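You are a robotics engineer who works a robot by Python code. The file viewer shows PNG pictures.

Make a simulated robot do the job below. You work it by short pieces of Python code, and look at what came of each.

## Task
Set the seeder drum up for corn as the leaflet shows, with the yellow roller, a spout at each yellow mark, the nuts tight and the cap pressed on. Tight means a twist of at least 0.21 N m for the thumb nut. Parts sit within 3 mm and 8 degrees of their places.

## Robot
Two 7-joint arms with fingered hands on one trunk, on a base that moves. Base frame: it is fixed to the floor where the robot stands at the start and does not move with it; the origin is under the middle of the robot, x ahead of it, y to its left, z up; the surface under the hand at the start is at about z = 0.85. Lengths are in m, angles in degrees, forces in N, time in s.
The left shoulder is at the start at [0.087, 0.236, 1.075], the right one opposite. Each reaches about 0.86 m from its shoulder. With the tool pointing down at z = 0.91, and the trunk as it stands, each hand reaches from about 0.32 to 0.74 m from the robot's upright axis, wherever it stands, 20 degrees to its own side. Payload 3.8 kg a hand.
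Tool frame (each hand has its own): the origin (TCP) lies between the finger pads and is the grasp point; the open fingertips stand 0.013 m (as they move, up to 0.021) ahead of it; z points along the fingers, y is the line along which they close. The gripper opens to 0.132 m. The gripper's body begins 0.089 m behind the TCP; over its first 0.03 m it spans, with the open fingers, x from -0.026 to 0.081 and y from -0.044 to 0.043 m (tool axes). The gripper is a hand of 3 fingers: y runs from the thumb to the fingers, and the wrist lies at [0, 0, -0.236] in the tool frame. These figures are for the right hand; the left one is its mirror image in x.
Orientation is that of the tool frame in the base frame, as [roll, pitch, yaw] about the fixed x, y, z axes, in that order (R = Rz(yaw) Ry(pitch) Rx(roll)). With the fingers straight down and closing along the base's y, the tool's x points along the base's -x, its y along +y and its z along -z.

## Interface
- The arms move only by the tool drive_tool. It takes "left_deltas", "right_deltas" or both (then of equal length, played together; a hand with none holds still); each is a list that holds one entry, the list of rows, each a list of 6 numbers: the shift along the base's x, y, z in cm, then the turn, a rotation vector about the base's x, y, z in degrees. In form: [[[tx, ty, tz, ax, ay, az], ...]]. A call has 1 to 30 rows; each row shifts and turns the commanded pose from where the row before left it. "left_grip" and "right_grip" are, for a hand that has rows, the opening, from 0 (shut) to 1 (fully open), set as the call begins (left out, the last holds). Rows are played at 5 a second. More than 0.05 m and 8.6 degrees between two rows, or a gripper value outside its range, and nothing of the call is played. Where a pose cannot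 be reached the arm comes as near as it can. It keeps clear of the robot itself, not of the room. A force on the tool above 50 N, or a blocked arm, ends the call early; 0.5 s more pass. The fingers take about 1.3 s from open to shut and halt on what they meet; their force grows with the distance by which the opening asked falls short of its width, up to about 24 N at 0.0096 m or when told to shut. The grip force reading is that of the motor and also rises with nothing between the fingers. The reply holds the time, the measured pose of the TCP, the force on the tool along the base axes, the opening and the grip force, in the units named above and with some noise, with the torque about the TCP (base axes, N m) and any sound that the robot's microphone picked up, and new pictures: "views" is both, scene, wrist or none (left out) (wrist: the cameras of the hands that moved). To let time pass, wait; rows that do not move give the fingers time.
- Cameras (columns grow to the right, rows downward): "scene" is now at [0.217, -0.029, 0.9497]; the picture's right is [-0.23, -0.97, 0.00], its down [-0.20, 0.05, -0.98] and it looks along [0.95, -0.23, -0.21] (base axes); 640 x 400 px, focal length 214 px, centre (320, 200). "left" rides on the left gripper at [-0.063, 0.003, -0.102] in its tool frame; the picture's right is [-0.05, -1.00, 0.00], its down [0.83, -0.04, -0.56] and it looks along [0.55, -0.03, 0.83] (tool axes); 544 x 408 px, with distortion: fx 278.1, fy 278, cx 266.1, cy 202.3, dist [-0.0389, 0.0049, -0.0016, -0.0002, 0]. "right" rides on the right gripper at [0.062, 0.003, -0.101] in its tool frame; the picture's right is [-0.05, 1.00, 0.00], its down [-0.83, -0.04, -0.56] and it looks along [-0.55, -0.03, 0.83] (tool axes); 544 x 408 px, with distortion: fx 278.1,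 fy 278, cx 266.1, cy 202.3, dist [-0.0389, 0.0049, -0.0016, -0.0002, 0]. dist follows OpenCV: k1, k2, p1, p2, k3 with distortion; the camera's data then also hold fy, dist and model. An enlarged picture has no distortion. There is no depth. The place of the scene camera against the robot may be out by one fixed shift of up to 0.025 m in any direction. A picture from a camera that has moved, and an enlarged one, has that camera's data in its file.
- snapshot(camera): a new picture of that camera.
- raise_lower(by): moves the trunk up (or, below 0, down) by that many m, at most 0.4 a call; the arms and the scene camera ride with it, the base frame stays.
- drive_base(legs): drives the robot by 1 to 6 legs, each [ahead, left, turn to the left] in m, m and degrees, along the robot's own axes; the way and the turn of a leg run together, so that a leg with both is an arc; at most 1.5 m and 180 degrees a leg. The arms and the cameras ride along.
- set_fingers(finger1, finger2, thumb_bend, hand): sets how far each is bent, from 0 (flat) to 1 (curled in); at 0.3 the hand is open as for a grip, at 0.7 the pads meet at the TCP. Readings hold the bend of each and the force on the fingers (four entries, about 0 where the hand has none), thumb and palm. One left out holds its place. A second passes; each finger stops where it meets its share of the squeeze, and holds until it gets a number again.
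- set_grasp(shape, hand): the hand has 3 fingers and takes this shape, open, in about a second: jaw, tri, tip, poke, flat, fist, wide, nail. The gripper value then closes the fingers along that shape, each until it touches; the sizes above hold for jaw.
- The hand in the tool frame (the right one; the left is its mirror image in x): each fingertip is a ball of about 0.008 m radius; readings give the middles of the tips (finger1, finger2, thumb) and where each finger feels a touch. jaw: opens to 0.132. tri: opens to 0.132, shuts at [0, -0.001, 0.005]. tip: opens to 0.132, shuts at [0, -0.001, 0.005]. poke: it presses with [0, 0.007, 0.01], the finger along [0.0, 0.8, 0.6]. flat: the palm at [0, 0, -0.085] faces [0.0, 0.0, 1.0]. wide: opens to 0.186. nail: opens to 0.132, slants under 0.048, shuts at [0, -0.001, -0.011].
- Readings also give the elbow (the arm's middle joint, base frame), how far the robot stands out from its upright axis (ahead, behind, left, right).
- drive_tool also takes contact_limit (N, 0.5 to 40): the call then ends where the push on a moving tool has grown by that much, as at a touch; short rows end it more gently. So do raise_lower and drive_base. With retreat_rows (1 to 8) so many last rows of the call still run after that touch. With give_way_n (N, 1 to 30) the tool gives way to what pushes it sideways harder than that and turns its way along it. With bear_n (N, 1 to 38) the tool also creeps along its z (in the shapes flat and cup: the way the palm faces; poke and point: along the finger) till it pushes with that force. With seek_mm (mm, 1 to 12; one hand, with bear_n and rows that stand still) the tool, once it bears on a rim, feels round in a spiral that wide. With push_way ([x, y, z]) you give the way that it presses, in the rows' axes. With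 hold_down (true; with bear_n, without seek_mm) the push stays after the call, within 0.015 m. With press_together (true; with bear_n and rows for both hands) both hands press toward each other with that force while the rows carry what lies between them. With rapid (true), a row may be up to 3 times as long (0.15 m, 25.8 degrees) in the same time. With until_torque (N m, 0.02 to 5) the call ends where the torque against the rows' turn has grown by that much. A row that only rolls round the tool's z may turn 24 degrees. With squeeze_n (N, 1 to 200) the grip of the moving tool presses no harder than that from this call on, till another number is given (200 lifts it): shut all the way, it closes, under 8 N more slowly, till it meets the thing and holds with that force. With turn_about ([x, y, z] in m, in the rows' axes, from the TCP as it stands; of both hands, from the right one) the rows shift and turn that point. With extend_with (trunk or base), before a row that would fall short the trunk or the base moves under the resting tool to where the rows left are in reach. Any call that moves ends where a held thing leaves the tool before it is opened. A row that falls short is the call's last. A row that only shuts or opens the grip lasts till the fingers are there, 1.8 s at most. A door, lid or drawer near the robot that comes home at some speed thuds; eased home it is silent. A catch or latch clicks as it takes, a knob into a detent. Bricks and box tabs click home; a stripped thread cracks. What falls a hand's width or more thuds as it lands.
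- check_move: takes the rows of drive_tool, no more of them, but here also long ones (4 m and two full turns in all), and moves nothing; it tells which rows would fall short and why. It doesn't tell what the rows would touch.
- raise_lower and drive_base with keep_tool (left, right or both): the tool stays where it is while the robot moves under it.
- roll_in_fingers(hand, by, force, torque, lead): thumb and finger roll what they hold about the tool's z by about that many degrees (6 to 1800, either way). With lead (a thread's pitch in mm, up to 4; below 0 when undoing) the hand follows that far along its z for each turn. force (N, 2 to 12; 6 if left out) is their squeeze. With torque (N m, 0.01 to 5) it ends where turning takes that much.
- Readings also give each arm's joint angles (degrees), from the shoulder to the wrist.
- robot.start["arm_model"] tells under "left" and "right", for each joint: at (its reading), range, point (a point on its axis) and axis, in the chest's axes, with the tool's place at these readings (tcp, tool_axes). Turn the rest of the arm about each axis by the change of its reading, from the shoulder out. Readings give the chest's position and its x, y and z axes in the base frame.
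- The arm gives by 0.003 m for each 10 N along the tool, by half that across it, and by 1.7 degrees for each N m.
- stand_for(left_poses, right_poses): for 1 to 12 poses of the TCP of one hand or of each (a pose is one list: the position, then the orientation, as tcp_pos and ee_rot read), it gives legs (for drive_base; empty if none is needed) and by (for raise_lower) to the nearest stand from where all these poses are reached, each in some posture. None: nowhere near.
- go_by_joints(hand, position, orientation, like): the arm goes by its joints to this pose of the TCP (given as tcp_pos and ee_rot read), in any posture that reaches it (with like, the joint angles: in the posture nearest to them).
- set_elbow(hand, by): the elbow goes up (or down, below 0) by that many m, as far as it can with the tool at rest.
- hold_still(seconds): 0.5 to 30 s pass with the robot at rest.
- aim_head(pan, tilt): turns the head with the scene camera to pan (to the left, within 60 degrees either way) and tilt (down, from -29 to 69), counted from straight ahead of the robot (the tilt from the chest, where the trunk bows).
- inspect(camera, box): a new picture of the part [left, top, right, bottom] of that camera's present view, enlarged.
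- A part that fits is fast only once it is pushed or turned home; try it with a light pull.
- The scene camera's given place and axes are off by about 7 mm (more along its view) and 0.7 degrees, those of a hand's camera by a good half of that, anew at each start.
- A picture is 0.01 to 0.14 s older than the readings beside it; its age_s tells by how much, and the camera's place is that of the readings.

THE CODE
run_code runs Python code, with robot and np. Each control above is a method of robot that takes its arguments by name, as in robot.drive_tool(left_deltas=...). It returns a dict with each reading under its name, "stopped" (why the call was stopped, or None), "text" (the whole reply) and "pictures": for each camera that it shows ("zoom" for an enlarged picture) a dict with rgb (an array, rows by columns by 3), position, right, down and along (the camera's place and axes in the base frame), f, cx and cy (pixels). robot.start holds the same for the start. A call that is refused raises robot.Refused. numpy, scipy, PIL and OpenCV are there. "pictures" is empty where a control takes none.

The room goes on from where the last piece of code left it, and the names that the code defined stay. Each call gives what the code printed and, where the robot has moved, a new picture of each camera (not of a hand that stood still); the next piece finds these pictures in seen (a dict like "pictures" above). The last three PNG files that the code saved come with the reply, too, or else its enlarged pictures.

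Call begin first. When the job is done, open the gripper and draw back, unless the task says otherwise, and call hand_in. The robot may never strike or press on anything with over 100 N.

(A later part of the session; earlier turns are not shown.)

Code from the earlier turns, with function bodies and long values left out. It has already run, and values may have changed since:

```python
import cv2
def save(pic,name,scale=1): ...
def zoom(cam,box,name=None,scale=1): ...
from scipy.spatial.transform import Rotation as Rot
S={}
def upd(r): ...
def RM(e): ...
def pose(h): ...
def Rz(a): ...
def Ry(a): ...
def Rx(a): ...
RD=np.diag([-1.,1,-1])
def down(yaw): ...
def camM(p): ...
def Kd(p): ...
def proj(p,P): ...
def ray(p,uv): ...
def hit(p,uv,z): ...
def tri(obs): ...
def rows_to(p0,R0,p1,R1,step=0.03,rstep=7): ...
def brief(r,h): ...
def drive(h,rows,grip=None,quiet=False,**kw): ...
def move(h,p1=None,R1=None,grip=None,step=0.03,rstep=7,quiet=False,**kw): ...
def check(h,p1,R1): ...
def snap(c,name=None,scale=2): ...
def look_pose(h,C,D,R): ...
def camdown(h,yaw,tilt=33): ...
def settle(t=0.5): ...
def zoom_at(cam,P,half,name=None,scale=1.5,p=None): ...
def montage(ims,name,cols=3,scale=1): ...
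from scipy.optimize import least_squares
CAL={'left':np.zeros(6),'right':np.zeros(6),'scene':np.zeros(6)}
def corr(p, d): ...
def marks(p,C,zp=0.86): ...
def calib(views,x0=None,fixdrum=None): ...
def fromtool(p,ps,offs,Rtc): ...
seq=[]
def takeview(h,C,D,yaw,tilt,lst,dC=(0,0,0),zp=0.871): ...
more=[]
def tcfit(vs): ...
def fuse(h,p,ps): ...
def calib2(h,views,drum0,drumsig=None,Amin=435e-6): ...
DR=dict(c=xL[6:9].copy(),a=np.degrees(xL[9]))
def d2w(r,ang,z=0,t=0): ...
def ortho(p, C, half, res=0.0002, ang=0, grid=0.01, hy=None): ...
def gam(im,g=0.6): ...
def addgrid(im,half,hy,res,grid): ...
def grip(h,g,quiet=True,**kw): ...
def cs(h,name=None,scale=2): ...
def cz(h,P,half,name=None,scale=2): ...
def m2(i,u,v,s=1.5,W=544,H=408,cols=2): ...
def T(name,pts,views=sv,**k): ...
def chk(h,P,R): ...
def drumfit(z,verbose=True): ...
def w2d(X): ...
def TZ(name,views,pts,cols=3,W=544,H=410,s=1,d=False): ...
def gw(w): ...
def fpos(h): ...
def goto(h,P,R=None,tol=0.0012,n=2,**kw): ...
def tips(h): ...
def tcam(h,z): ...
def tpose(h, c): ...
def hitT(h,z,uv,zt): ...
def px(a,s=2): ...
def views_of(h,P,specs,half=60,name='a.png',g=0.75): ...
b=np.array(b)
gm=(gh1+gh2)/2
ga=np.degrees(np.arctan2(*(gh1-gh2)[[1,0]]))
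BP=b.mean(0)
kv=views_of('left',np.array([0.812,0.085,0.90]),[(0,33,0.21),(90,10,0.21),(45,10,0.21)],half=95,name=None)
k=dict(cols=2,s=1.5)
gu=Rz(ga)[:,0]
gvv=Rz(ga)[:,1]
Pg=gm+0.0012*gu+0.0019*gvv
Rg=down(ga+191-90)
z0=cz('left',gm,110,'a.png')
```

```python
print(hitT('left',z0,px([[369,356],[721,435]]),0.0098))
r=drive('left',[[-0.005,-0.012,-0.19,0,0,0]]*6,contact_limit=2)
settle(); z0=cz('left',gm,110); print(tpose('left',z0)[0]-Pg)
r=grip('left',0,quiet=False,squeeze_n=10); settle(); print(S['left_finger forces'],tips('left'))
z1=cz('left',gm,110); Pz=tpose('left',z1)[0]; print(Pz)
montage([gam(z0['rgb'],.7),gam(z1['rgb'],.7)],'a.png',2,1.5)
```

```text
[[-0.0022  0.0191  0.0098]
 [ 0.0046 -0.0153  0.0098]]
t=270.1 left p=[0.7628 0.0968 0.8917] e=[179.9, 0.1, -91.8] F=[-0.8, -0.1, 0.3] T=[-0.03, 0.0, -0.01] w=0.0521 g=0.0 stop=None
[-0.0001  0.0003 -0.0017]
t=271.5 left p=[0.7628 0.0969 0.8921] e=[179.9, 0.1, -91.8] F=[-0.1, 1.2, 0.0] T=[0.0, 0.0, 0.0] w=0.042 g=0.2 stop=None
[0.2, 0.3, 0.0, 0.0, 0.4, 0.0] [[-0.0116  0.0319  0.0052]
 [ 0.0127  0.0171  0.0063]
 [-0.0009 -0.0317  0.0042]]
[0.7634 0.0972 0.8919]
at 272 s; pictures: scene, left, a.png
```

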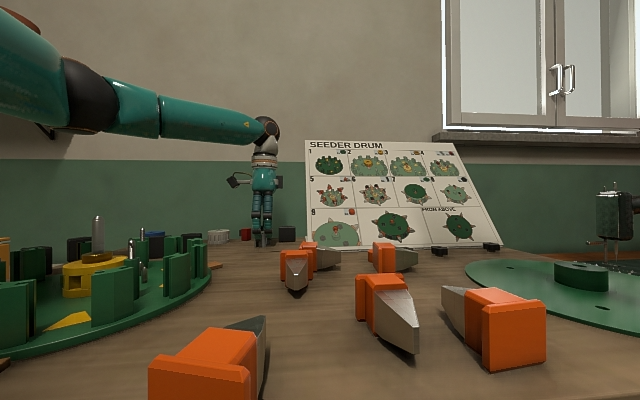

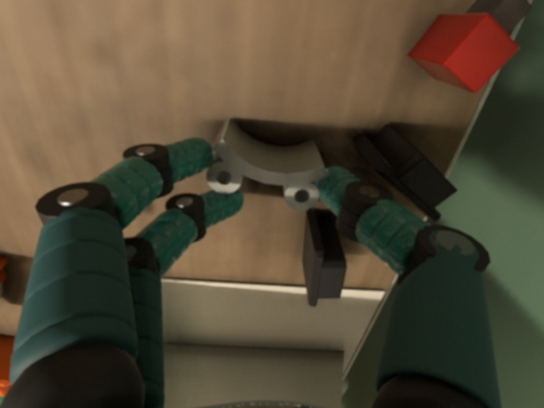

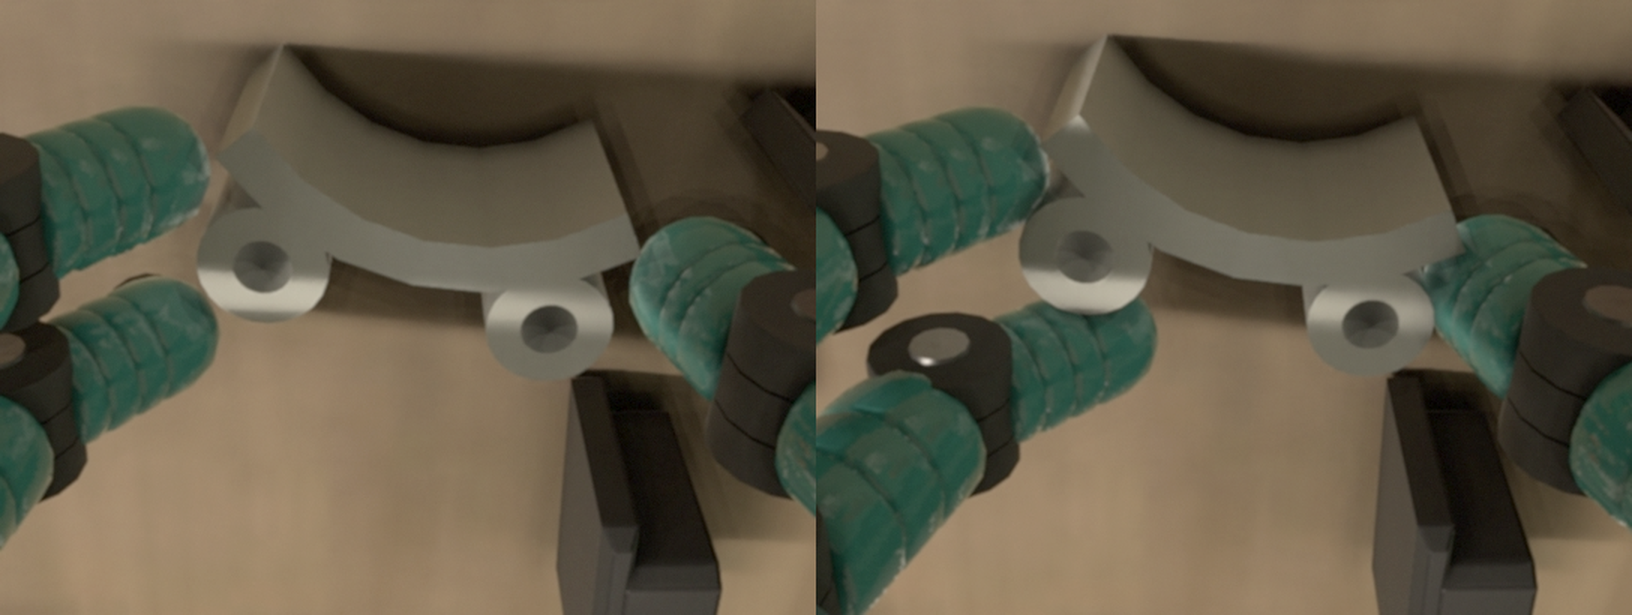

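```python
r=drive('left',[[0]*6]*8,grip=0,squeeze_n=10); print(S['left_finger forces'],tips('left'))
z1=cz('left',gm,110,'a.png',1.5)
```

```text
t=273.8 left p=[0.7628 0.0969 0.892 ] e=[179.9, 0.1, -91.8] F=[0.1, 0.0, -0.3] T=[-0.02, -0.01, 0.0] w=0.0292 g=9.7 stop=None
[6.6, 0.7, 0.0, 0.0, 7.3, 0.0] [[-0.0116  0.0319  0.0052]
 [ 0.012  -0.001   0.0021]
 [-0.0002 -0.0269  0.0041]]
at 274 s; pictures: scene, left, a.png
```

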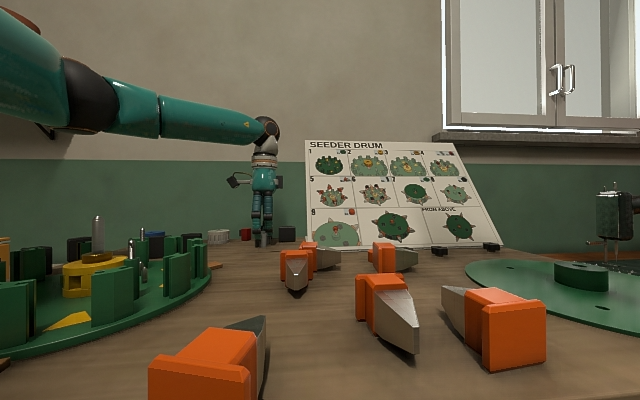

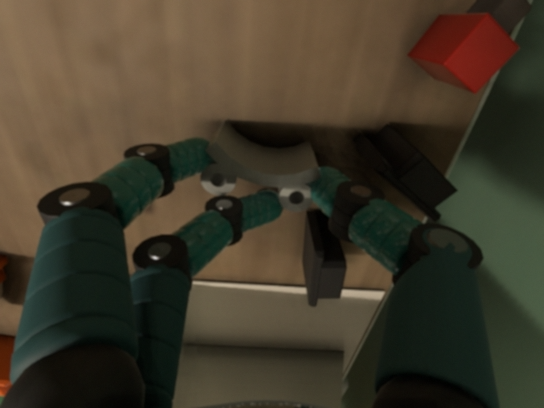

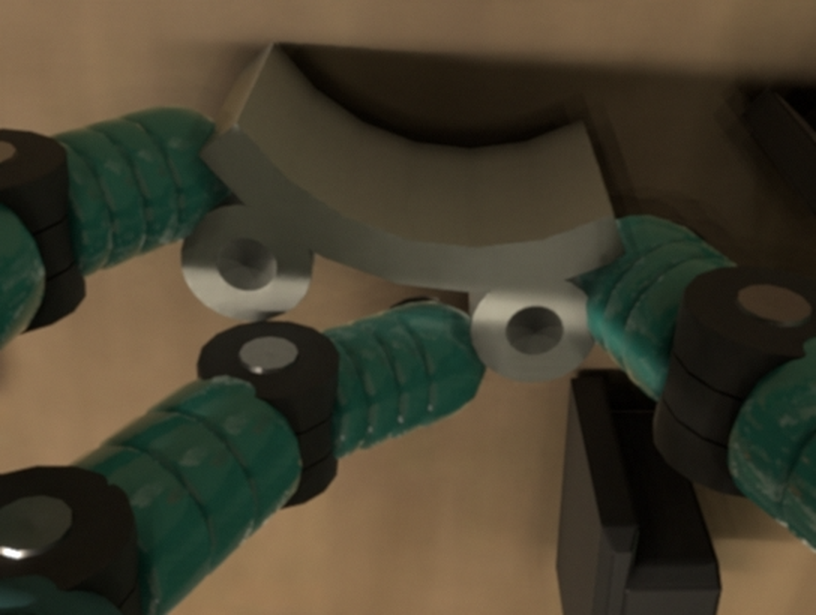

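```python
Pz=tpose('left',z1)[0]; zt=Pz[2]-0.8933; print(zt)
print(hitT('left',z1,px([[246,263],[534,330],[233,128],[612,220]],1.5),zt), hitT('left',z1,px([[273,43],[583,122]],1.5),zt+0.0302))
drive('left',[[-0.03,0,0.5,0,0,0]]*6)
move('left',[0.74,0.12,0.985],Rg,step=0.015,quiet=True)
Rp=down(ga+191-90+48.2); print(chk('left',[0.541,0.224,0.93],Rp))
move('left',[0.60,0.18,0.99],Rp,step=0.02); settle()
zh=cz('left',pose('left')[0]-[0,0,0.005],95,'a.png'); print(S['left_finger forces'])
```

```text
-0.0014385829237568704
[[-0.0028  0.0209 -0.0014]
 [ 0.0046 -0.0139 -0.0014]
 [-0.0194  0.0216 -0.0014]
 [-0.0107 -0.0211 -0.0014]] [[-0.0196  0.021   0.0288]
 [-0.0109 -0.0217  0.0288]]
t=275.5 left p=[0.7633 0.0954 0.9239] e=[179.9, 0.0, -91.8] F=[0.3, 0.2, -0.2] T=[-0.02, -0.04, -0.01] w=0.0291 g=10.5 stop=None
every row is in reach
t=279.0 left p=[0.5981 0.1829 0.9867] e=[-179.7, 0.3, -43.1] F=[0.0, 0.6, 0.2] T=[-0.01, 0.01, -0.02] w=0.0293 g=10.1 stop=None
[6.8, 0.7, 0.1, 0.1, 7.5, 0.0]
at 279 s; pictures: scene, left, a.png
```

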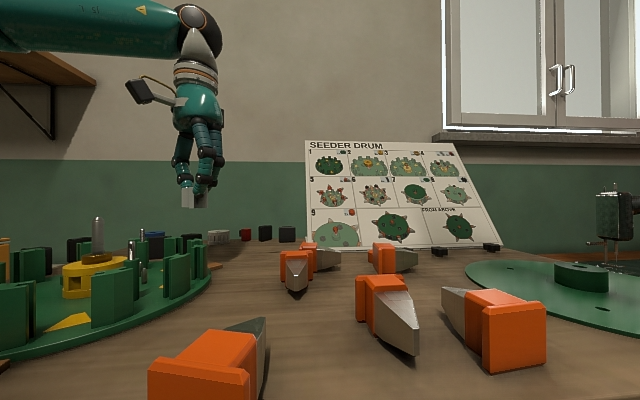

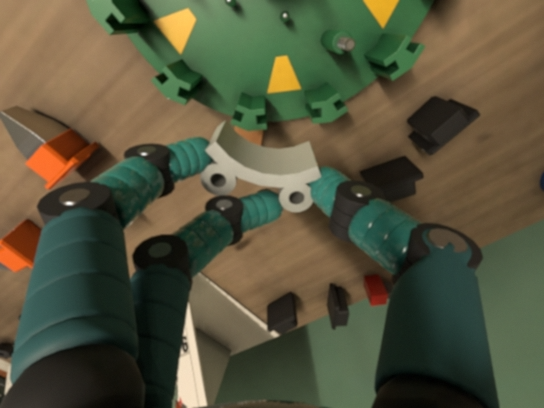

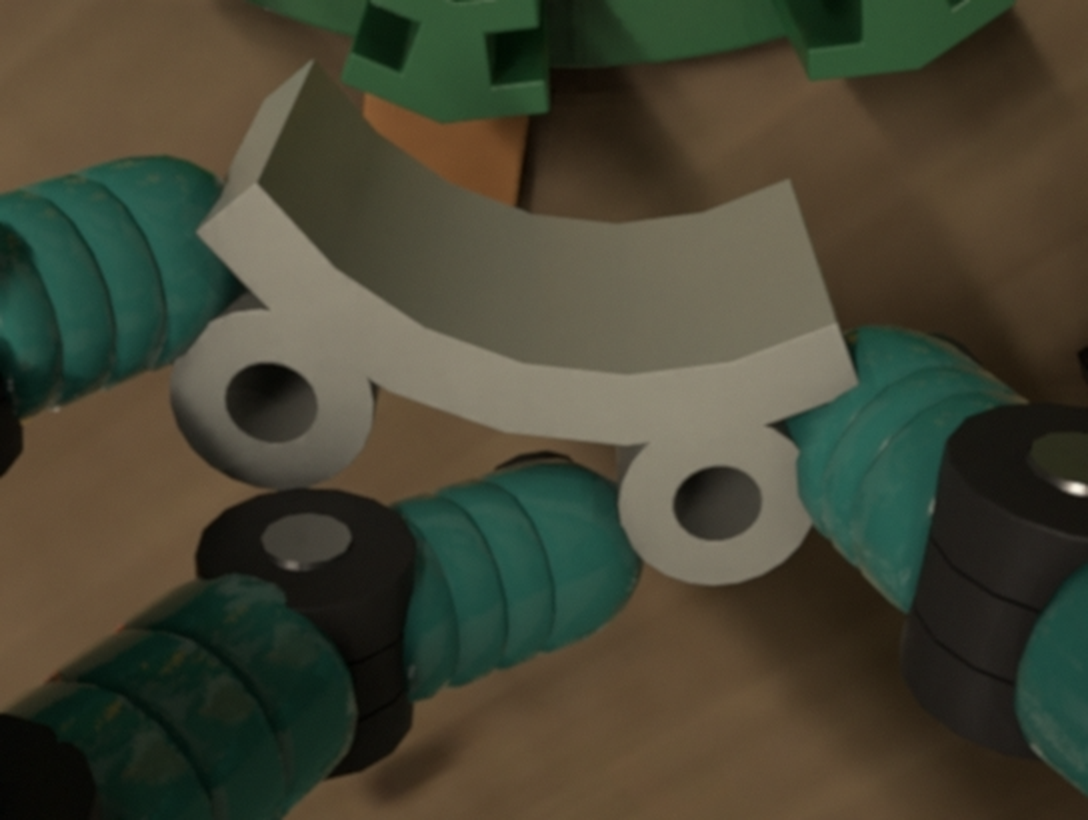

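```python
q=hitT('left',zh,px([[272,402],[718,503],[258,184],[836,323]]),zt); qb=hitT('left',zh,px([[312,60],[790,179]]),zt+0.0302); print(q,qb)
tilt=(qb.mean(0)-q[2:].mean(0)); print('bottom offset',tilt)
hb=q[:2]+tilt   # hole bottoms in tool frame: [boss2 (finger side), boss1 (thumb side)]
pin1=d2w(0.0422,-55); pin2=d2w(0.0422,-105)
def solve_place(tool_pts,world_pts):
    a=RD@(tool_pts[1]-tool_pts[0]); b_=world_pts[1]-world_pts[0]
    yaw=np.degrees(np.arctan2(b_[1],b_[0])-np.arctan2(a[1],a[0])); R=down(yaw)
    return np.mean(world_pts,0)-R@np.mean(tool_pts,0),R,(yaw+180)%360-180
Pp,Rp,yaw=solve_place(hb,[pin2,pin1]); print(Pp,yaw)
move('left',[Pp[0]+0.005,Pp[1]-0.008,0.985],Rp,step=0.02,quiet=True)
goto('left',[Pp[0]+0.002,Pp[1]-0.003,0.942],Rp,step=0.01,contact_limit=3)
settle(); zz=cz('left',pose('left')[0]-[0,0,0.02],130,'a.png'); zs=zoom_at('scene',[0.535,0.23,0.92],60,'b.png')
```

```text
[[-0.0026  0.0207 -0.0014]
 [ 0.0046 -0.0141 -0.0014]
 [-0.0199  0.021  -0.0014]
 [-0.0115 -0.0209 -0.0014]] [[-0.0194  0.021   0.0288]
 [-0.0111 -0.0215  0.0288]]
bottom offset [ 0.0004 -0.0003  0.0302]
[0.5426 0.2272 0.9   ] 138.21647868677212
t=284.8 left p=[0.545  0.2227 0.9415] e=[180.0, -0.1, -42.1] F=[0.5, 0.0, -0.1] T=[0.01, -0.01, 0.02] w=0.0293 g=10.4 stop=None
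at 285 s; pictures: scene, left, a.png, b.png
```

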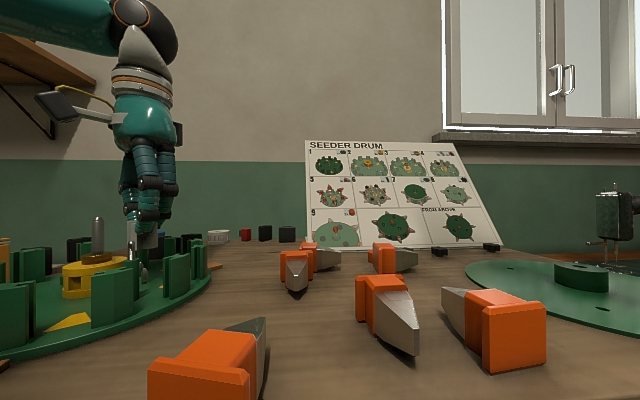

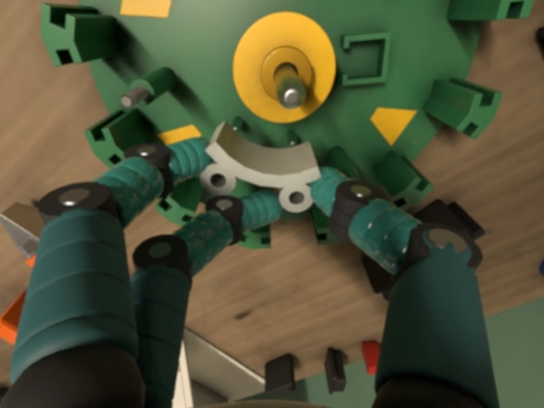

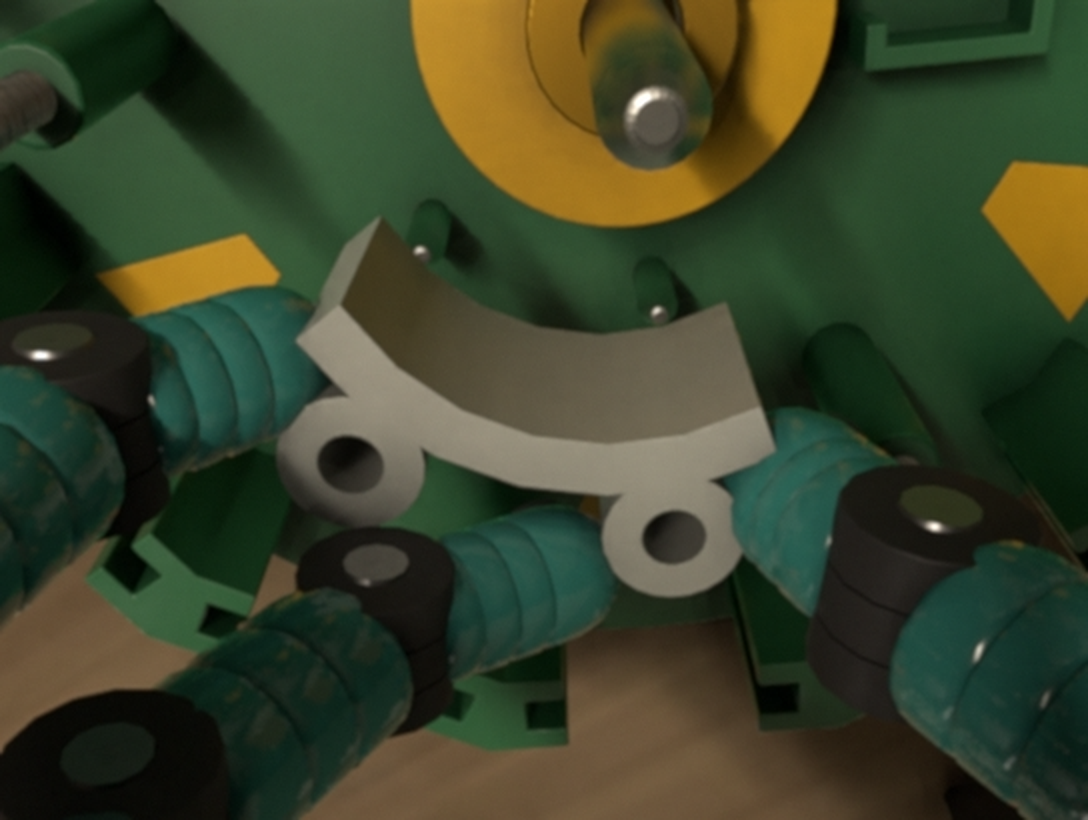

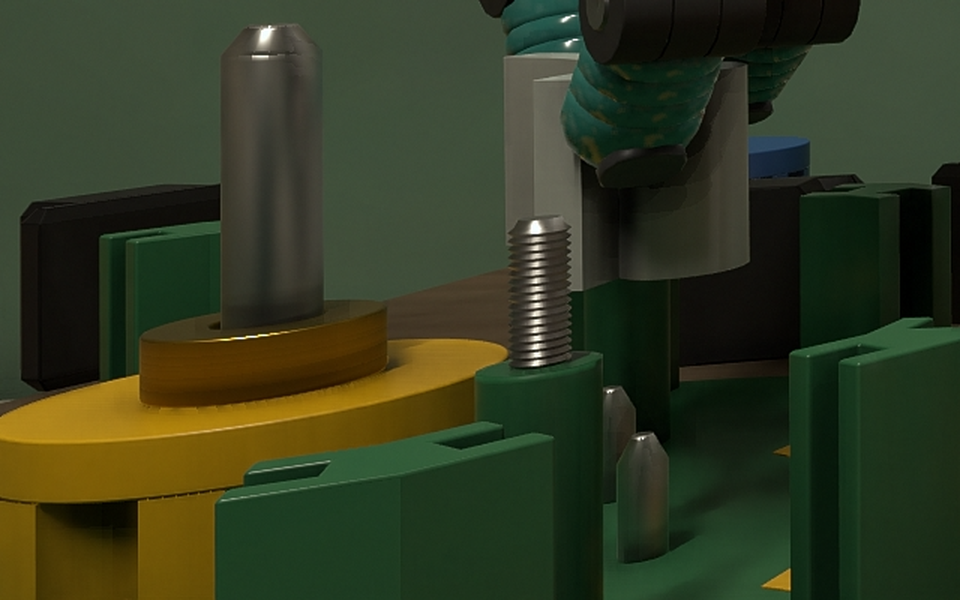

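```python
Pc,Rc=tpose('left',zz); pt=hitT('left',zz,px([[421,253],[659,314]]),Pc[2]-0.8863); print(Pc,pt,np.linalg.norm(pt[0]-pt[1]),hb)
print(hit(zz,px([[421,253],[659,314]]),0.8863),pin2,pin1, hit(zz,px([655,120]),0.949))
d=Rc@((pt-hb).mean(0)*[1,1,0]); print(d)
drive('left',[[d[0]*100,d[1]*100,0,0,0,0]])
r=drive('left',[[0,0,-0.3,0,0,0]]*7,contact_limit=2)
settle(); print(fpos('left'),Pp,S['left_contact_force'])
zs=zoom_at('scene',[0.535,0.23,0.90],45,'b.png')
```

```text
[0.5446 0.2236 0.9414] [[-0.0062  0.0187  0.0551]
 [ 0.0011 -0.0166  0.0551]] 0.035994428921532554 [[-0.0022  0.0204  0.0288]
 [ 0.005  -0.0144  0.0288]]
[[0.5275 0.2139 0.8863]
 [0.5565 0.2352 0.8863]] [0.5273 0.2134 0.8713] [0.556  0.2346 0.8713] [0.5193 0.2554 0.949 ]
[-0.0017  0.0041 -0.    ]
t=286.0 left p=[0.542  0.2275 0.9402] e=[180.0, -0.1, -42.0] F=[-0.2, -0.2, -1.0] T=[-0.05, 0.02, 0.05] w=0.0293 g=10.2 stop=None
t=287.7 left p=[0.5444 0.2274 0.9201] e=[180.0, 0.0, -42.0] F=[0.2, -0.3, -0.2] T=[0.03, -0.01, 0.0] w=0.0273 g=9.8 stop=None
[0.5447 0.2281 0.9208] [0.5426 0.2272 0.9   ] [-0.8, -0.6, 0.2]
at 288 s; pictures: scene, left, b.png
```

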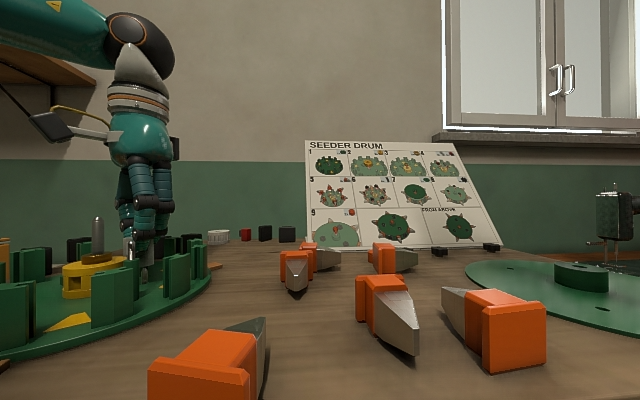

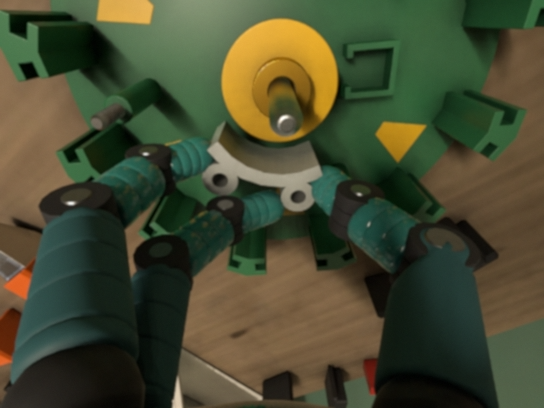

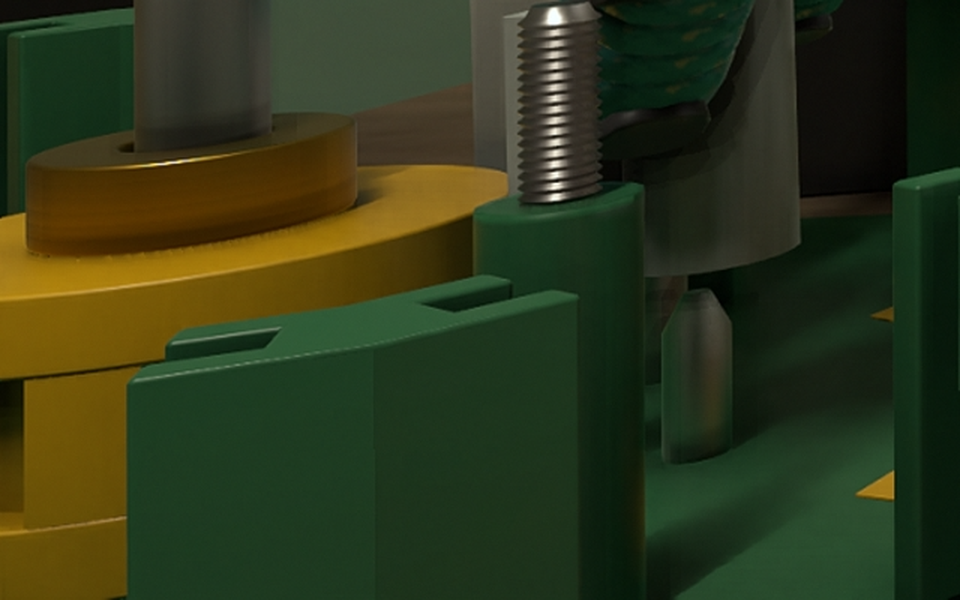

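```python
ims=[ortho(v['c'],d2w(0.08,60*k),0.02,0.0001,DR['a']+60*k,0).astype(float) for v in seq for k in range(6)]
M_=np.mean(ims,0); yy=(M_[...,0]-M_[...,1]); m=(yy>(yy.max()+np.median(yy))/2).astype(np.uint8)
cn=max(cv2.findContours(m,cv2.RETR_EXTERNAL,cv2.CHAIN_APPROX_NONE)[0],key=len)[:,0,:].astype(float)
rr=0.08+0.02-(cn[:,1]+.5)*1e-4; tt=0.02-(cn[:,0]+.5)*1e-4
r0=np.median(rr[(abs(tt)<0.002)&(rr<0.08)]); r1=np.median(rr[(abs(tt)<0.008)&(rr>0.085)])
sel=(rr>r0+0.003)&(rr<r1-0.003); pf=np.polyfit(rr[sel],abs(tt[sel]),1); print(r0,r1,np.polyval(pf,[r0,r1]))
MK=np.array([[r0,-np.polyval(pf,r0)],[r1,-np.polyval(pf,r1)],[r1,np.polyval(pf,r1)],[r0,np.polyval(pf,r0)]])
def mark_samples():
    P=[];N=[]
    for k in range(6):
        Rk=Rz(DR['a']+60*k)
        for i in range(4):
            a,b_=MK[i],MK[(i+1)%4]; L=np.linalg.norm(b_-a); d=(b_-a)/L; n=np.array([d[1],-d[0]])
            for s in np.arange(0.002,L-0.0019,0.0012):
                P.append(DR['c']+Rk@np.r_[a+d*s,0]); N.append(Rk@np.r_[n,0])
    return np.array(P),np.array(N)
def locate(c,verbose=True,name=None):
    P,N=mark_samples(); im=c['rgb'].astype(np.float32); H,W=im.shape[:2]
    sig=np.array([np.radians(0.05)]*3+[0.0007]*3); x=np.zeros(7)
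    for rng in [0.004,0.003,0.003]:
        cc=corr(c,x[:6]); s=np.linspace(-rng,rng,41)
        Q=P[:,None]+N[:,None]*s[None,:,None]; front=((P-cc['position'])@cc['along']>0.02)
        uv=proj(cc,Q.reshape(-1,3)).reshape(len(P),-1,2).astype(np.float32)
        ok=front&(uv[...,0].min(1)>1)&(uv[...,0].max(1)<W-2)&(uv[...,1].min(1)>1)&(uv[...,1].max(1)<H-2)&(((P-cc['position'])@cc['along'])/np.linalg.norm(P-cc['position'],axis=1)>0.6)
        pr=cv2.remap(im,uv[...,0],uv[...,1],cv2.INTER_LINEAR); i_,o_=pr[:,:4].mean(1),pr[:,-4:].mean(1)
        ok&=(i_[:,0]>i_[:,1]*1.08)&(i_[:,1]>i_[:,2]*1.3)&(o_[:,1]>o_[:,0]*1.08)&(o_[:,1]>o_[:,2]*1.1)&(i_[:,0]>1.4*o_[:,0])&(i_[:,0]>40)&(o_[:,1]>0.35*i_[:,1])
        y=pr[...,0]-pr[...,1]; y=(y-y[:,-4:].mean(1,keepdims=True))/(y[:,:4].mean(1,keepdims=True)-y[:,-4:].mean(1,keepdims=True)+1e-6)
        e=-rng+np.clip(y,-.1,1.1).mean(1)*2*rng*41/40-rng/40
        idx=np.where(ok)[0]
        if len(idx)<15:
            print('locate: too few',len(idx)); return c
        UV=proj(cc,P[idx]+N[idx]*e[idx,None])
        def f(x):
            X=hit(corr(c,x[:6]),UV,DR['c'][2]); return np.r_[(((X-P[idx])*N[idx]).sum(1)-x[6])/0.0003,x[:6]/sig,x[6]/0.0002]
        so=least_squares(f,x,loss='soft_l1',x_scale=0.001); x=so.x
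    cc=corr(c,x[:6])
    if verbose: print('locate n',len(idx),'shift',cc['position']-c['position'],'rot',np.degrees(x[:3]).round(2),'bias',round(x[6],5),'res',round(np.median(abs(so.fun[:len(idx)]))*0.3,3),'mm')
    return cc
for v in seq[:3]+more[:2]+more[5:7]:
    c=locate(corr(fuse('left',v['p'],v['pose']),CAL['left'])); print('   vs BA',c['position']-v['c']['position'])
c=locate(cs('left')); print(tpose('left',c)[0],Pp)
```

```text
0.06575 0.09005 [0.0042 0.0132]
locate n 357 shift [ 0.0002 -0.0001  0.0004] rot [-0.02 -0.01 -0.04] bias 0.00019 res 0.064 mm
   vs BA [-0.0001 -0.0002  0.0001]
locate n 358 shift [-0.0001  0.0003  0.0005] rot [ 0.   -0.01  0.06] bias 0.00019 res 0.055 mm
   vs BA [-0.0002 -0.0001  0.0001]
locate n 357 shift [-0.0005 -0.0002 -0.0005] rot [-0.02 -0.03  0.04] bias 0.00019 res 0.059 mm
   vs BA [-0.0003 -0.0002  0.0001]
locate n 354 shift [-0.0003 -0.0005 -0.0002] rot [0.01 0.02 0.05] bias 0.00019 res 0.045 mm
   vs BA [-0.0003 -0.0002 -0.    ]
locate n 328 shift [-0.0004 -0.0006 -0.0001] rot [-0.01  0.01 -0.01] bias 0.00021 res 0.046 mm
   vs BA [-0.0002 -0.0003  0.0001]
locate n 335 shift [-0.0006 -0.0002 -0.0003] rot [-0.06  0.14  0.02] bias 0.00019 res 0.058 mm
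   vs BA [-0.0002  0.0003 -0.0001]
locate n 304 shift [ 0.0005  0.0008 -0.0007] rot [-0.11  0.   -0.02] bias 0.00025 res 0.072 mm
   vs BA [ 0.0002  0.0001 -0.0004]
locate n 96 shift [-0.0001 -0.0009  0.0004] rot [ 0.02 -0.   -0.01] bias 0.00015 res 0.052 mm
[0.5446 0.2271 0.9213] [0.5426 0.2272 0.9   ]
at 288 s; pictures: none, as the robot has not moved
```

```python
def where(h,verbose=False):
    settle(0.5); c=locate(cs(h),verbose); return tpose(h,c)
def servo(h,P,R,tol=0.0004,n=4,zt=0.001,**kw):
    for i in range(n+1):
        p,Rn=where(h); e=np.array(P)-p; rv=Rot.from_matrix(R@Rn.T).as_rotvec(degrees=True)
        print('  err mm',(e*1000).round(1),'deg',rv.round(2),'F',S[h+'_contact_force'])
        if (np.linalg.norm(e[:2])<tol and abs(e[2])<zt and np.linalg.norm(rv)<0.4) or i==n: break
        if np.linalg.norm(e)>0.012: print('servo: far'); break
        if np.linalg.norm(rv)<0.3: rv=rv*0
        r=drive(h,[list(e*100)+list(rv)],quiet=True,**kw)
        if r['stopped']: break
    return p
def descend(h,P,z1,step=0.004,limit=3,row=0.1):
    # go down along the vertical through P, steering by the marks
    for i in range(30):
        p,Rn=where(h); e=np.array(P)-p
        print('  z',round(p[2],4),'err mm',(e[:2]*1000).round(1),'F',S[h+'_contact_force'],S[h+'_finger forces'])
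        if p[2]<z1+0.0006: return None
        dz=min(step,p[2]-z1); n=int(np.ceil(dz*100/row))
        r=drive(h,[[e[0]*70/n,e[1]*70/n,-dz*100/n,0,0,0]]*n,quiet=True,contact_limit=limit)
        if r['stopped']:
            p,Rn=where(h); print('  stop at',p,'err',((np.array(P)-p)[:2]*1000).round(1),'F',S[h+'_contact_force']); return r
servo('left',[Pp[0],Pp[1],0.919],Rp)
descend('left',Pp,0.907,limit=2.5)
zs=zoom_at('scene',[0.535,0.23,0.90],45,'b.png')
```

```text
err mm [-2.   0.1 -2.4] deg [0.17 0.08 0.12] F [-0.7, -0.2, 0.0]
  err mm [ 0.7 -0.2  0.2] deg [0.09 0.11 0.13] F [-0.1, -0.6, 0.2]
  err mm [-0.4 -0.1  0.3] deg [0.13 0.07 0.13] F [-0.1, 0.2, -0.7]
  z 0.9187 err mm [-0.4 -0.1] F [0.0, 0.0, 1.6] [7.5, 0.8, 0.0, 0.1, 8.1, 0.0]
  z 0.9148 err mm [ 0.2 -0.6] F [0.8, -0.1, -0.5] [7.5, 0.7, 0.0, 0.0, 8.1, 0.0]
  z 0.9096 err mm [0.9 0.3] F [0.3, 0.5, -0.1] [7.0, 0.6, 0.0, 0.0, 8.3, 0.0]
  z 0.9085 err mm [0.8 0.2] F [0.6, 0.0, -0.4] [7.4, 0.6, 0.0, 0.0, 8.3, 0.0]
  z 0.9068 err mm [-0.2 -0.5] F [-0.5, 0.2, -1.3] [7.7, 0.7, 0.0, 0.0, 7.9, 0.0]
at 297 s; pictures: scene, left, b.png
```

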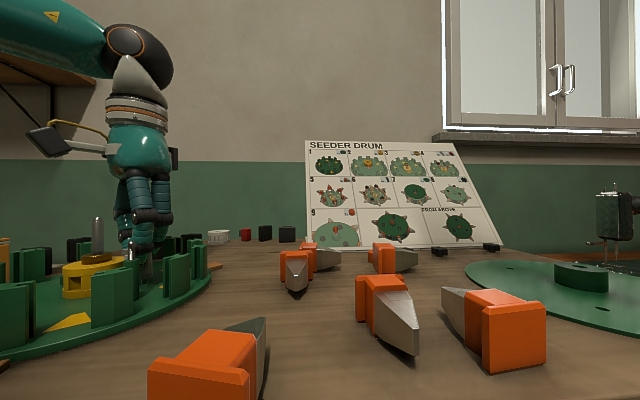

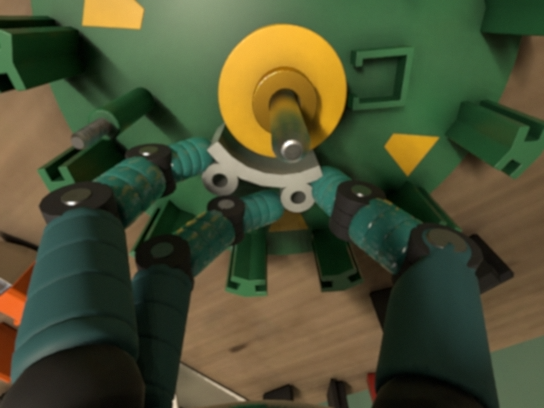

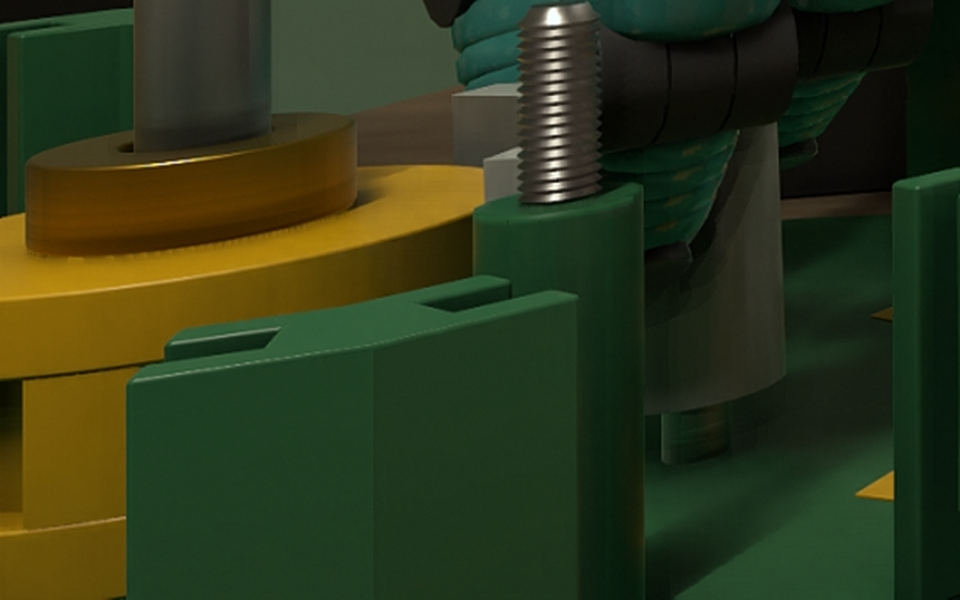

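```python
descend('left',Pp,0.897,limit=3)
r=grip('left',gw(0.051),quiet=False); r=drive('left',[[0]*6]*3); print(tips('left'),S['left_finger forces'])
zz=cz('left',pose('left')[0],130,'a.png',1.5)
```

```text
z 0.9069 err mm [-0.2 -0.5] F [0.0, -0.3, 0.4] [7.9, 0.7, 0.0, 0.0, 7.9, 0.0]
  z 0.9029 err mm [-0.5  0.1] F [-0.1, -1.0, 0.9] [7.8, 0.8, 0.0, 0.1, 8.1, 0.0]
t=300.8 left p=[0.5434 0.2277 0.8984] e=[180.0, -0.1, -42.0] F=[0.0, -0.3, 0.7] T=[0.02, 0.01, -0.01] w=0.0287 g=10.3 stop=stopped in row 4 (left hand): the force on the tool changed by as much as was asked; the commanded pose now lies on the row's line, as far along as the tool got
  stop at [0.5417 0.2272 0.8999] err [0.9 0. ] F [2.2, 0.5, -1.0]
t=302.8 left p=[0.5421 0.2274 0.8993] e=[180.0, 0.0, -42.0] F=[0.4, 0.7, 0.7] T=[0.03, -0.01, -0.04] w=0.0537 g=0.1 stop=None
t=303.6 left p=[0.5424 0.2273 0.8995] e=[180.0, -0.1, -42.0] F=[-0.1, -0.8, -0.5] T=[0.0, -0.05, 0.07] w=0.0514 g=0.1 stop=None
[[-0.0117  0.0342  0.0038]
 [ 0.0116  0.0336  0.0045]
 [ 0.0008 -0.0352  0.0039]] [0.0, 0.0, 0.0, 0.0, 0.0, 0.0]
at 304 s; pictures: scene, left, a.png
```

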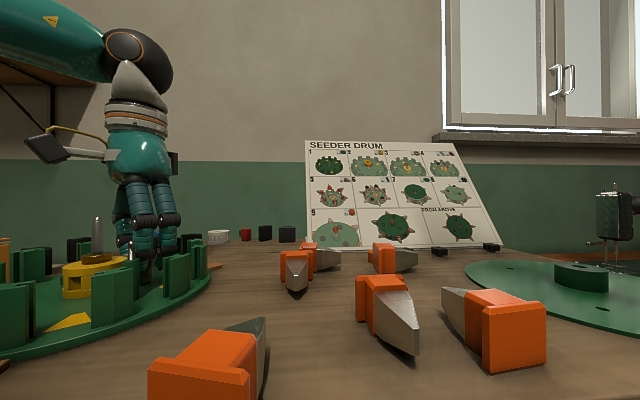

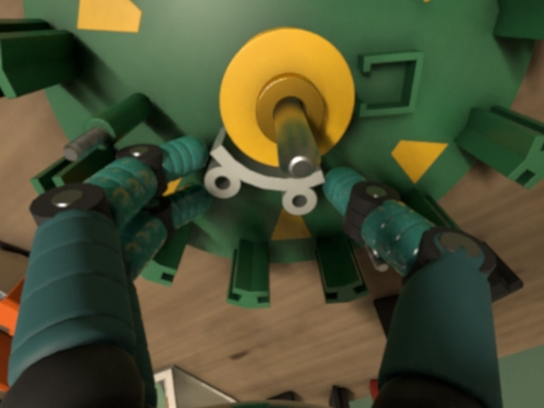

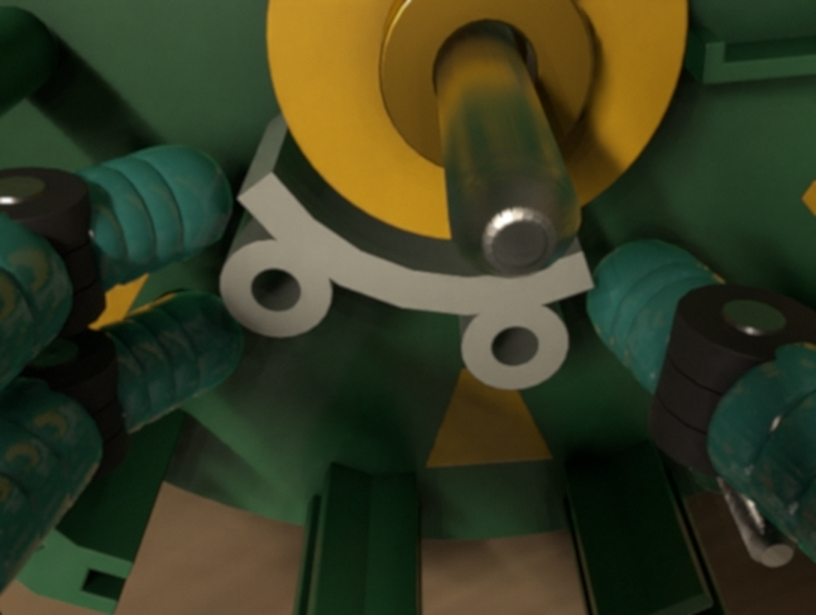

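```python
drive('left',[[0,0,0.5,0,0,0]]*4,contact_limit=4); drive('left',[[0,0,1.5,0,0,0]]*5)
print(S['left_joint angles'])
move('left',[0.65,0.22,1.0],down(30),quiet=True); print(S['left_joint angles'])
def chk2(h,wps):
    p0,R0=pose(h); rows=[]
    for P,R in wps:
        rows+=rows_to(p0,R0,np.array(P,float),R,0.12,25); p0,R0=np.array(P,float),R
    return robot.check_move(**{h+'_deltas':[[[float(x) for x in q] for q in rows]]})['text'].split('\n')[0]
pk=d2w(0.0462,30)
print(chk2('left',[([0.8354,0.15,0.95],down(-50)),([0.8354,0.15,0.95],down(-121)),([0.8354,0.15,0.89],down(-121))]))
print(chk2('left',[([0.8354,0.15,0.95],down(59)),([0.8354,0.15,0.89],down(59)),([0.6,0.28,0.99],down(150)),([pk[0],pk[1],0.99],down(236.5)),([pk[0],pk[1],0.9],down(236.5))]))
print(chk2('left',[([0.8354,0.15,0.95],down(59)),([0.8354,0.15,0.89],down(59)),([0.6,0.28,0.99],down(-30)),([pk[0],pk[1],0.99],down(236.5)),([pk[0],pk[1],0.9],down(236.5))]))
```

```text
t=304.8 left p=[0.5433 0.2276 0.9215] e=[180.0, -0.1, -42.0] F=[-0.3, -0.1, 0.0] T=[-0.01, 0.05, -0.01] w=0.0513 g=0.0 stop=None
t=306.2 left p=[0.5433 0.2259 0.9941] e=[180.0, -0.1, -42.0] F=[-0.1, -0.3, 0.6] T=[0.01, -0.02, 0.01] w=0.0513 g=0.1 stop=None
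[99.5, 116.6, -51.5, 128.9, -61.6, 95.3, 124.7]
[104.3, 105.2, -59.0, 106.0, -70.6, 101.8, 4.0]
left hand would fall short: row 8 (row 8: joint 7 at its end (1 is at the shoulder); short by 0.047 m and 1.0 degrees; another posture of the arm reaches the last pose; with extend_with the robot looks for a place from which the rows are in reach)
left hand would fall short: row 11, 12 (row 11: joint 2, 7 at its end (1 is at the shoulder); short by 0.014 m and 18.0 degrees; another posture of the arm reaches the last pose; with extend_with the robot looks for a place from which the rows are in reach)
every row is in reach
at 310 s; pictures: scene, left
```

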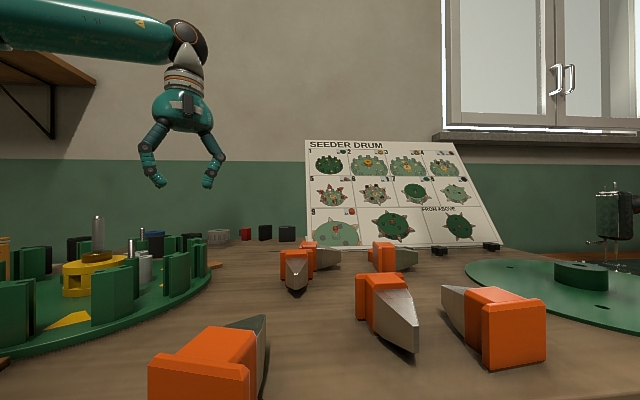

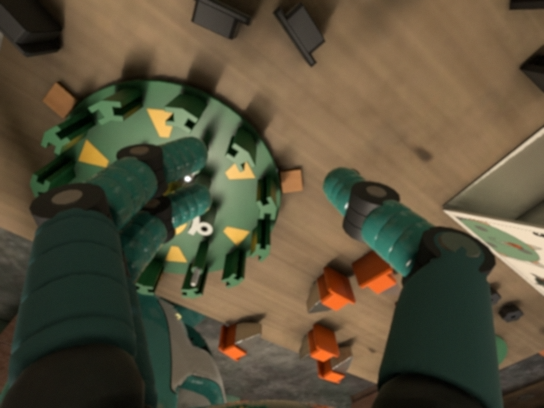

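```python
Rb=down(59.1)
move('left',[BP[0],BP[1],0.95],Rb,grip=gw(0.030),quiet=True)
goto('left',[BP[0],BP[1],0.912],Rb,tol=0.0008)
r=drive('left',[[0,0,-0.2,0,0,0]]*5,contact_limit=2)
settle(); z0=cz('left',BP,80,'a.png'); Pc,Rc=tpose('left',z0); print(Pc-BP)
```

```text
t=314.5 left p=[0.8353 0.1498 0.9117] e=[-179.9, -0.4, -120.8] F=[-0.2, -0.3, -0.1] T=[-0.03, -0.01, -0.02] w=0.0302 g=0.1 stop=None
t=315.8 left p=[0.8346 0.1498 0.9018] e=[-179.9, -0.3, -120.8] F=[0.0, 0.4, 0.1] T=[0.02, 0.02, -0.02] w=0.0302 g=0.0 stop=None
[-0.0007 -0.0002  0.0107]
at 316 s; pictures: scene, left, a.png
```

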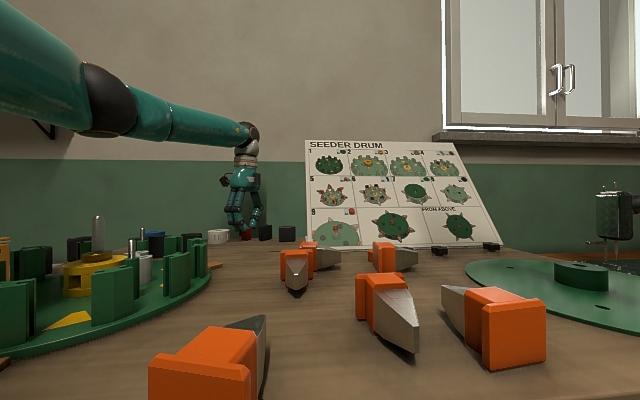

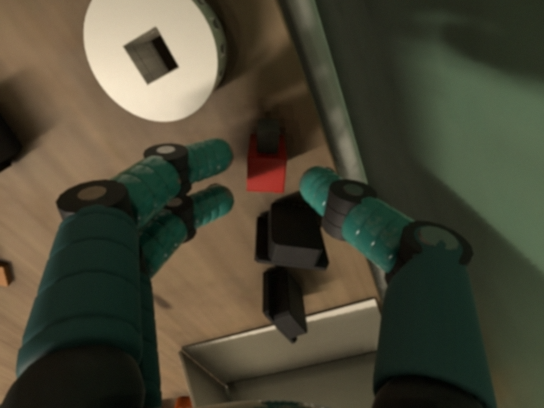

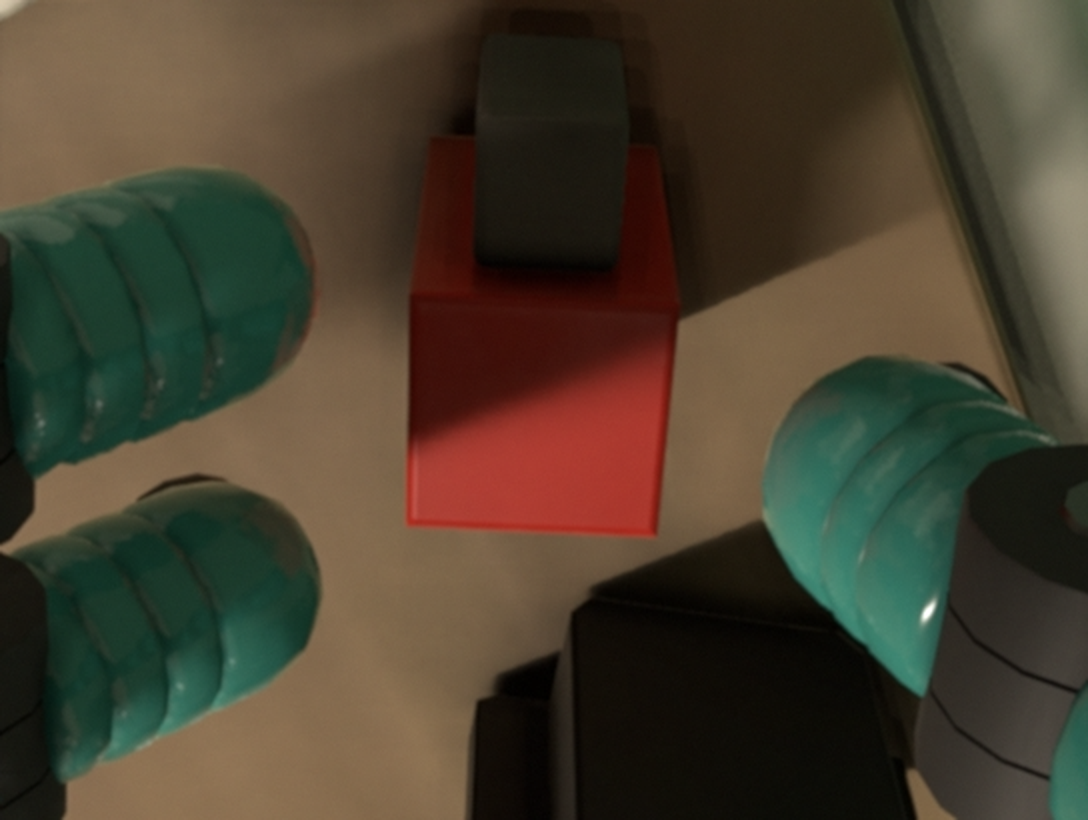

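```python
q=hitT('left',z0,px([[411,293],[680,308],[657,536],[406,525]]),0.0107); print(q,q.mean(0))
d=Rc@(q.mean(0)*[1,1,0])
r=drive('left',[[d[0]*100/6,d[1]*100/6,-0.21,0,0,0]]*6,contact_limit=2)
def close(h,sq,n=6):
    r=drive(h,[[0]*6],grip=0,squeeze_n=sq,quiet=True); r=drive(h,[[0]*6]*n,quiet=True)
    print('closed w',r[h+'_width'],'g',r[h+'_grip_force'],r[h+'_finger forces'],np.array(r[h+'_fingertips']).ravel(),'F',r[h+'_contact_force']); return r
close('left',8)
z1=cz('left',BP,80); zt=tpose('left',z1)[0][2]-BP[2]; print(zt)
drive('left',[[0,0,0.5,0,0,0]]*6)
move('left',[0.80,0.17,0.985],Rb,step=0.015,quiet=True)
move('left',[0.66,0.25,0.99],down(-30),step=0.02,quiet=True)
Rp=down(DR['a']+210)
move('left',[pk[0]+0.01,pk[1]+0.015,0.99],Rp,step=0.02); settle()
zh=cz('left',pose('left')[0]-[0,0,0.005],80); print(S['left_finger forces'])
montage([gam(z1['rgb'],.7),gam(zh['rgb'],.7)],'a.png',2,1.5)
```

```text
[[-0.0088  0.009   0.0107]
 [-0.0086 -0.0093  0.0107]
 [ 0.0095 -0.0093  0.0107]
 [ 0.0095  0.009   0.0107]] [ 0.0004 -0.0001  0.0107]
t=318.0 left p=[0.8363 0.1486 0.8911] e=[-179.9, -0.3, -120.8] F=[0.2, 0.2, 0.4] T=[-0.01, 0.01, 0.0] w=0.0302 g=0.2 stop=None
closed w 0.013 g 7.5 [5.7, 0.8, 0.0, 0.1, 5.8, 0.0] [-0.0121  0.0142  0.0049  0.0114  0.0106  0.0037 -0.0003 -0.0134  0.0031] F [-0.4, 0.5, -0.1]
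-0.0009149114420670124
t=322.4 left p=[0.8359 0.1483 0.9205] e=[-179.9, -0.3, -120.8] F=[-1.0, 0.3, 0.3] T=[-0.02, -0.01, 0.03] w=0.013 g=8.2 stop=None
t=330.4 left p=[0.5525 0.3078 0.9921] e=[179.5, 0.1, 56.4] F=[0.6, -0.7, 0.1] T=[0.01, 0.01, 0.01] w=0.0128 g=5.8 stop=None
[4.2, 0.5, 0.0, 0.0, 4.3, 0.0]
at 331 s; pictures: scene, left, a.png
```

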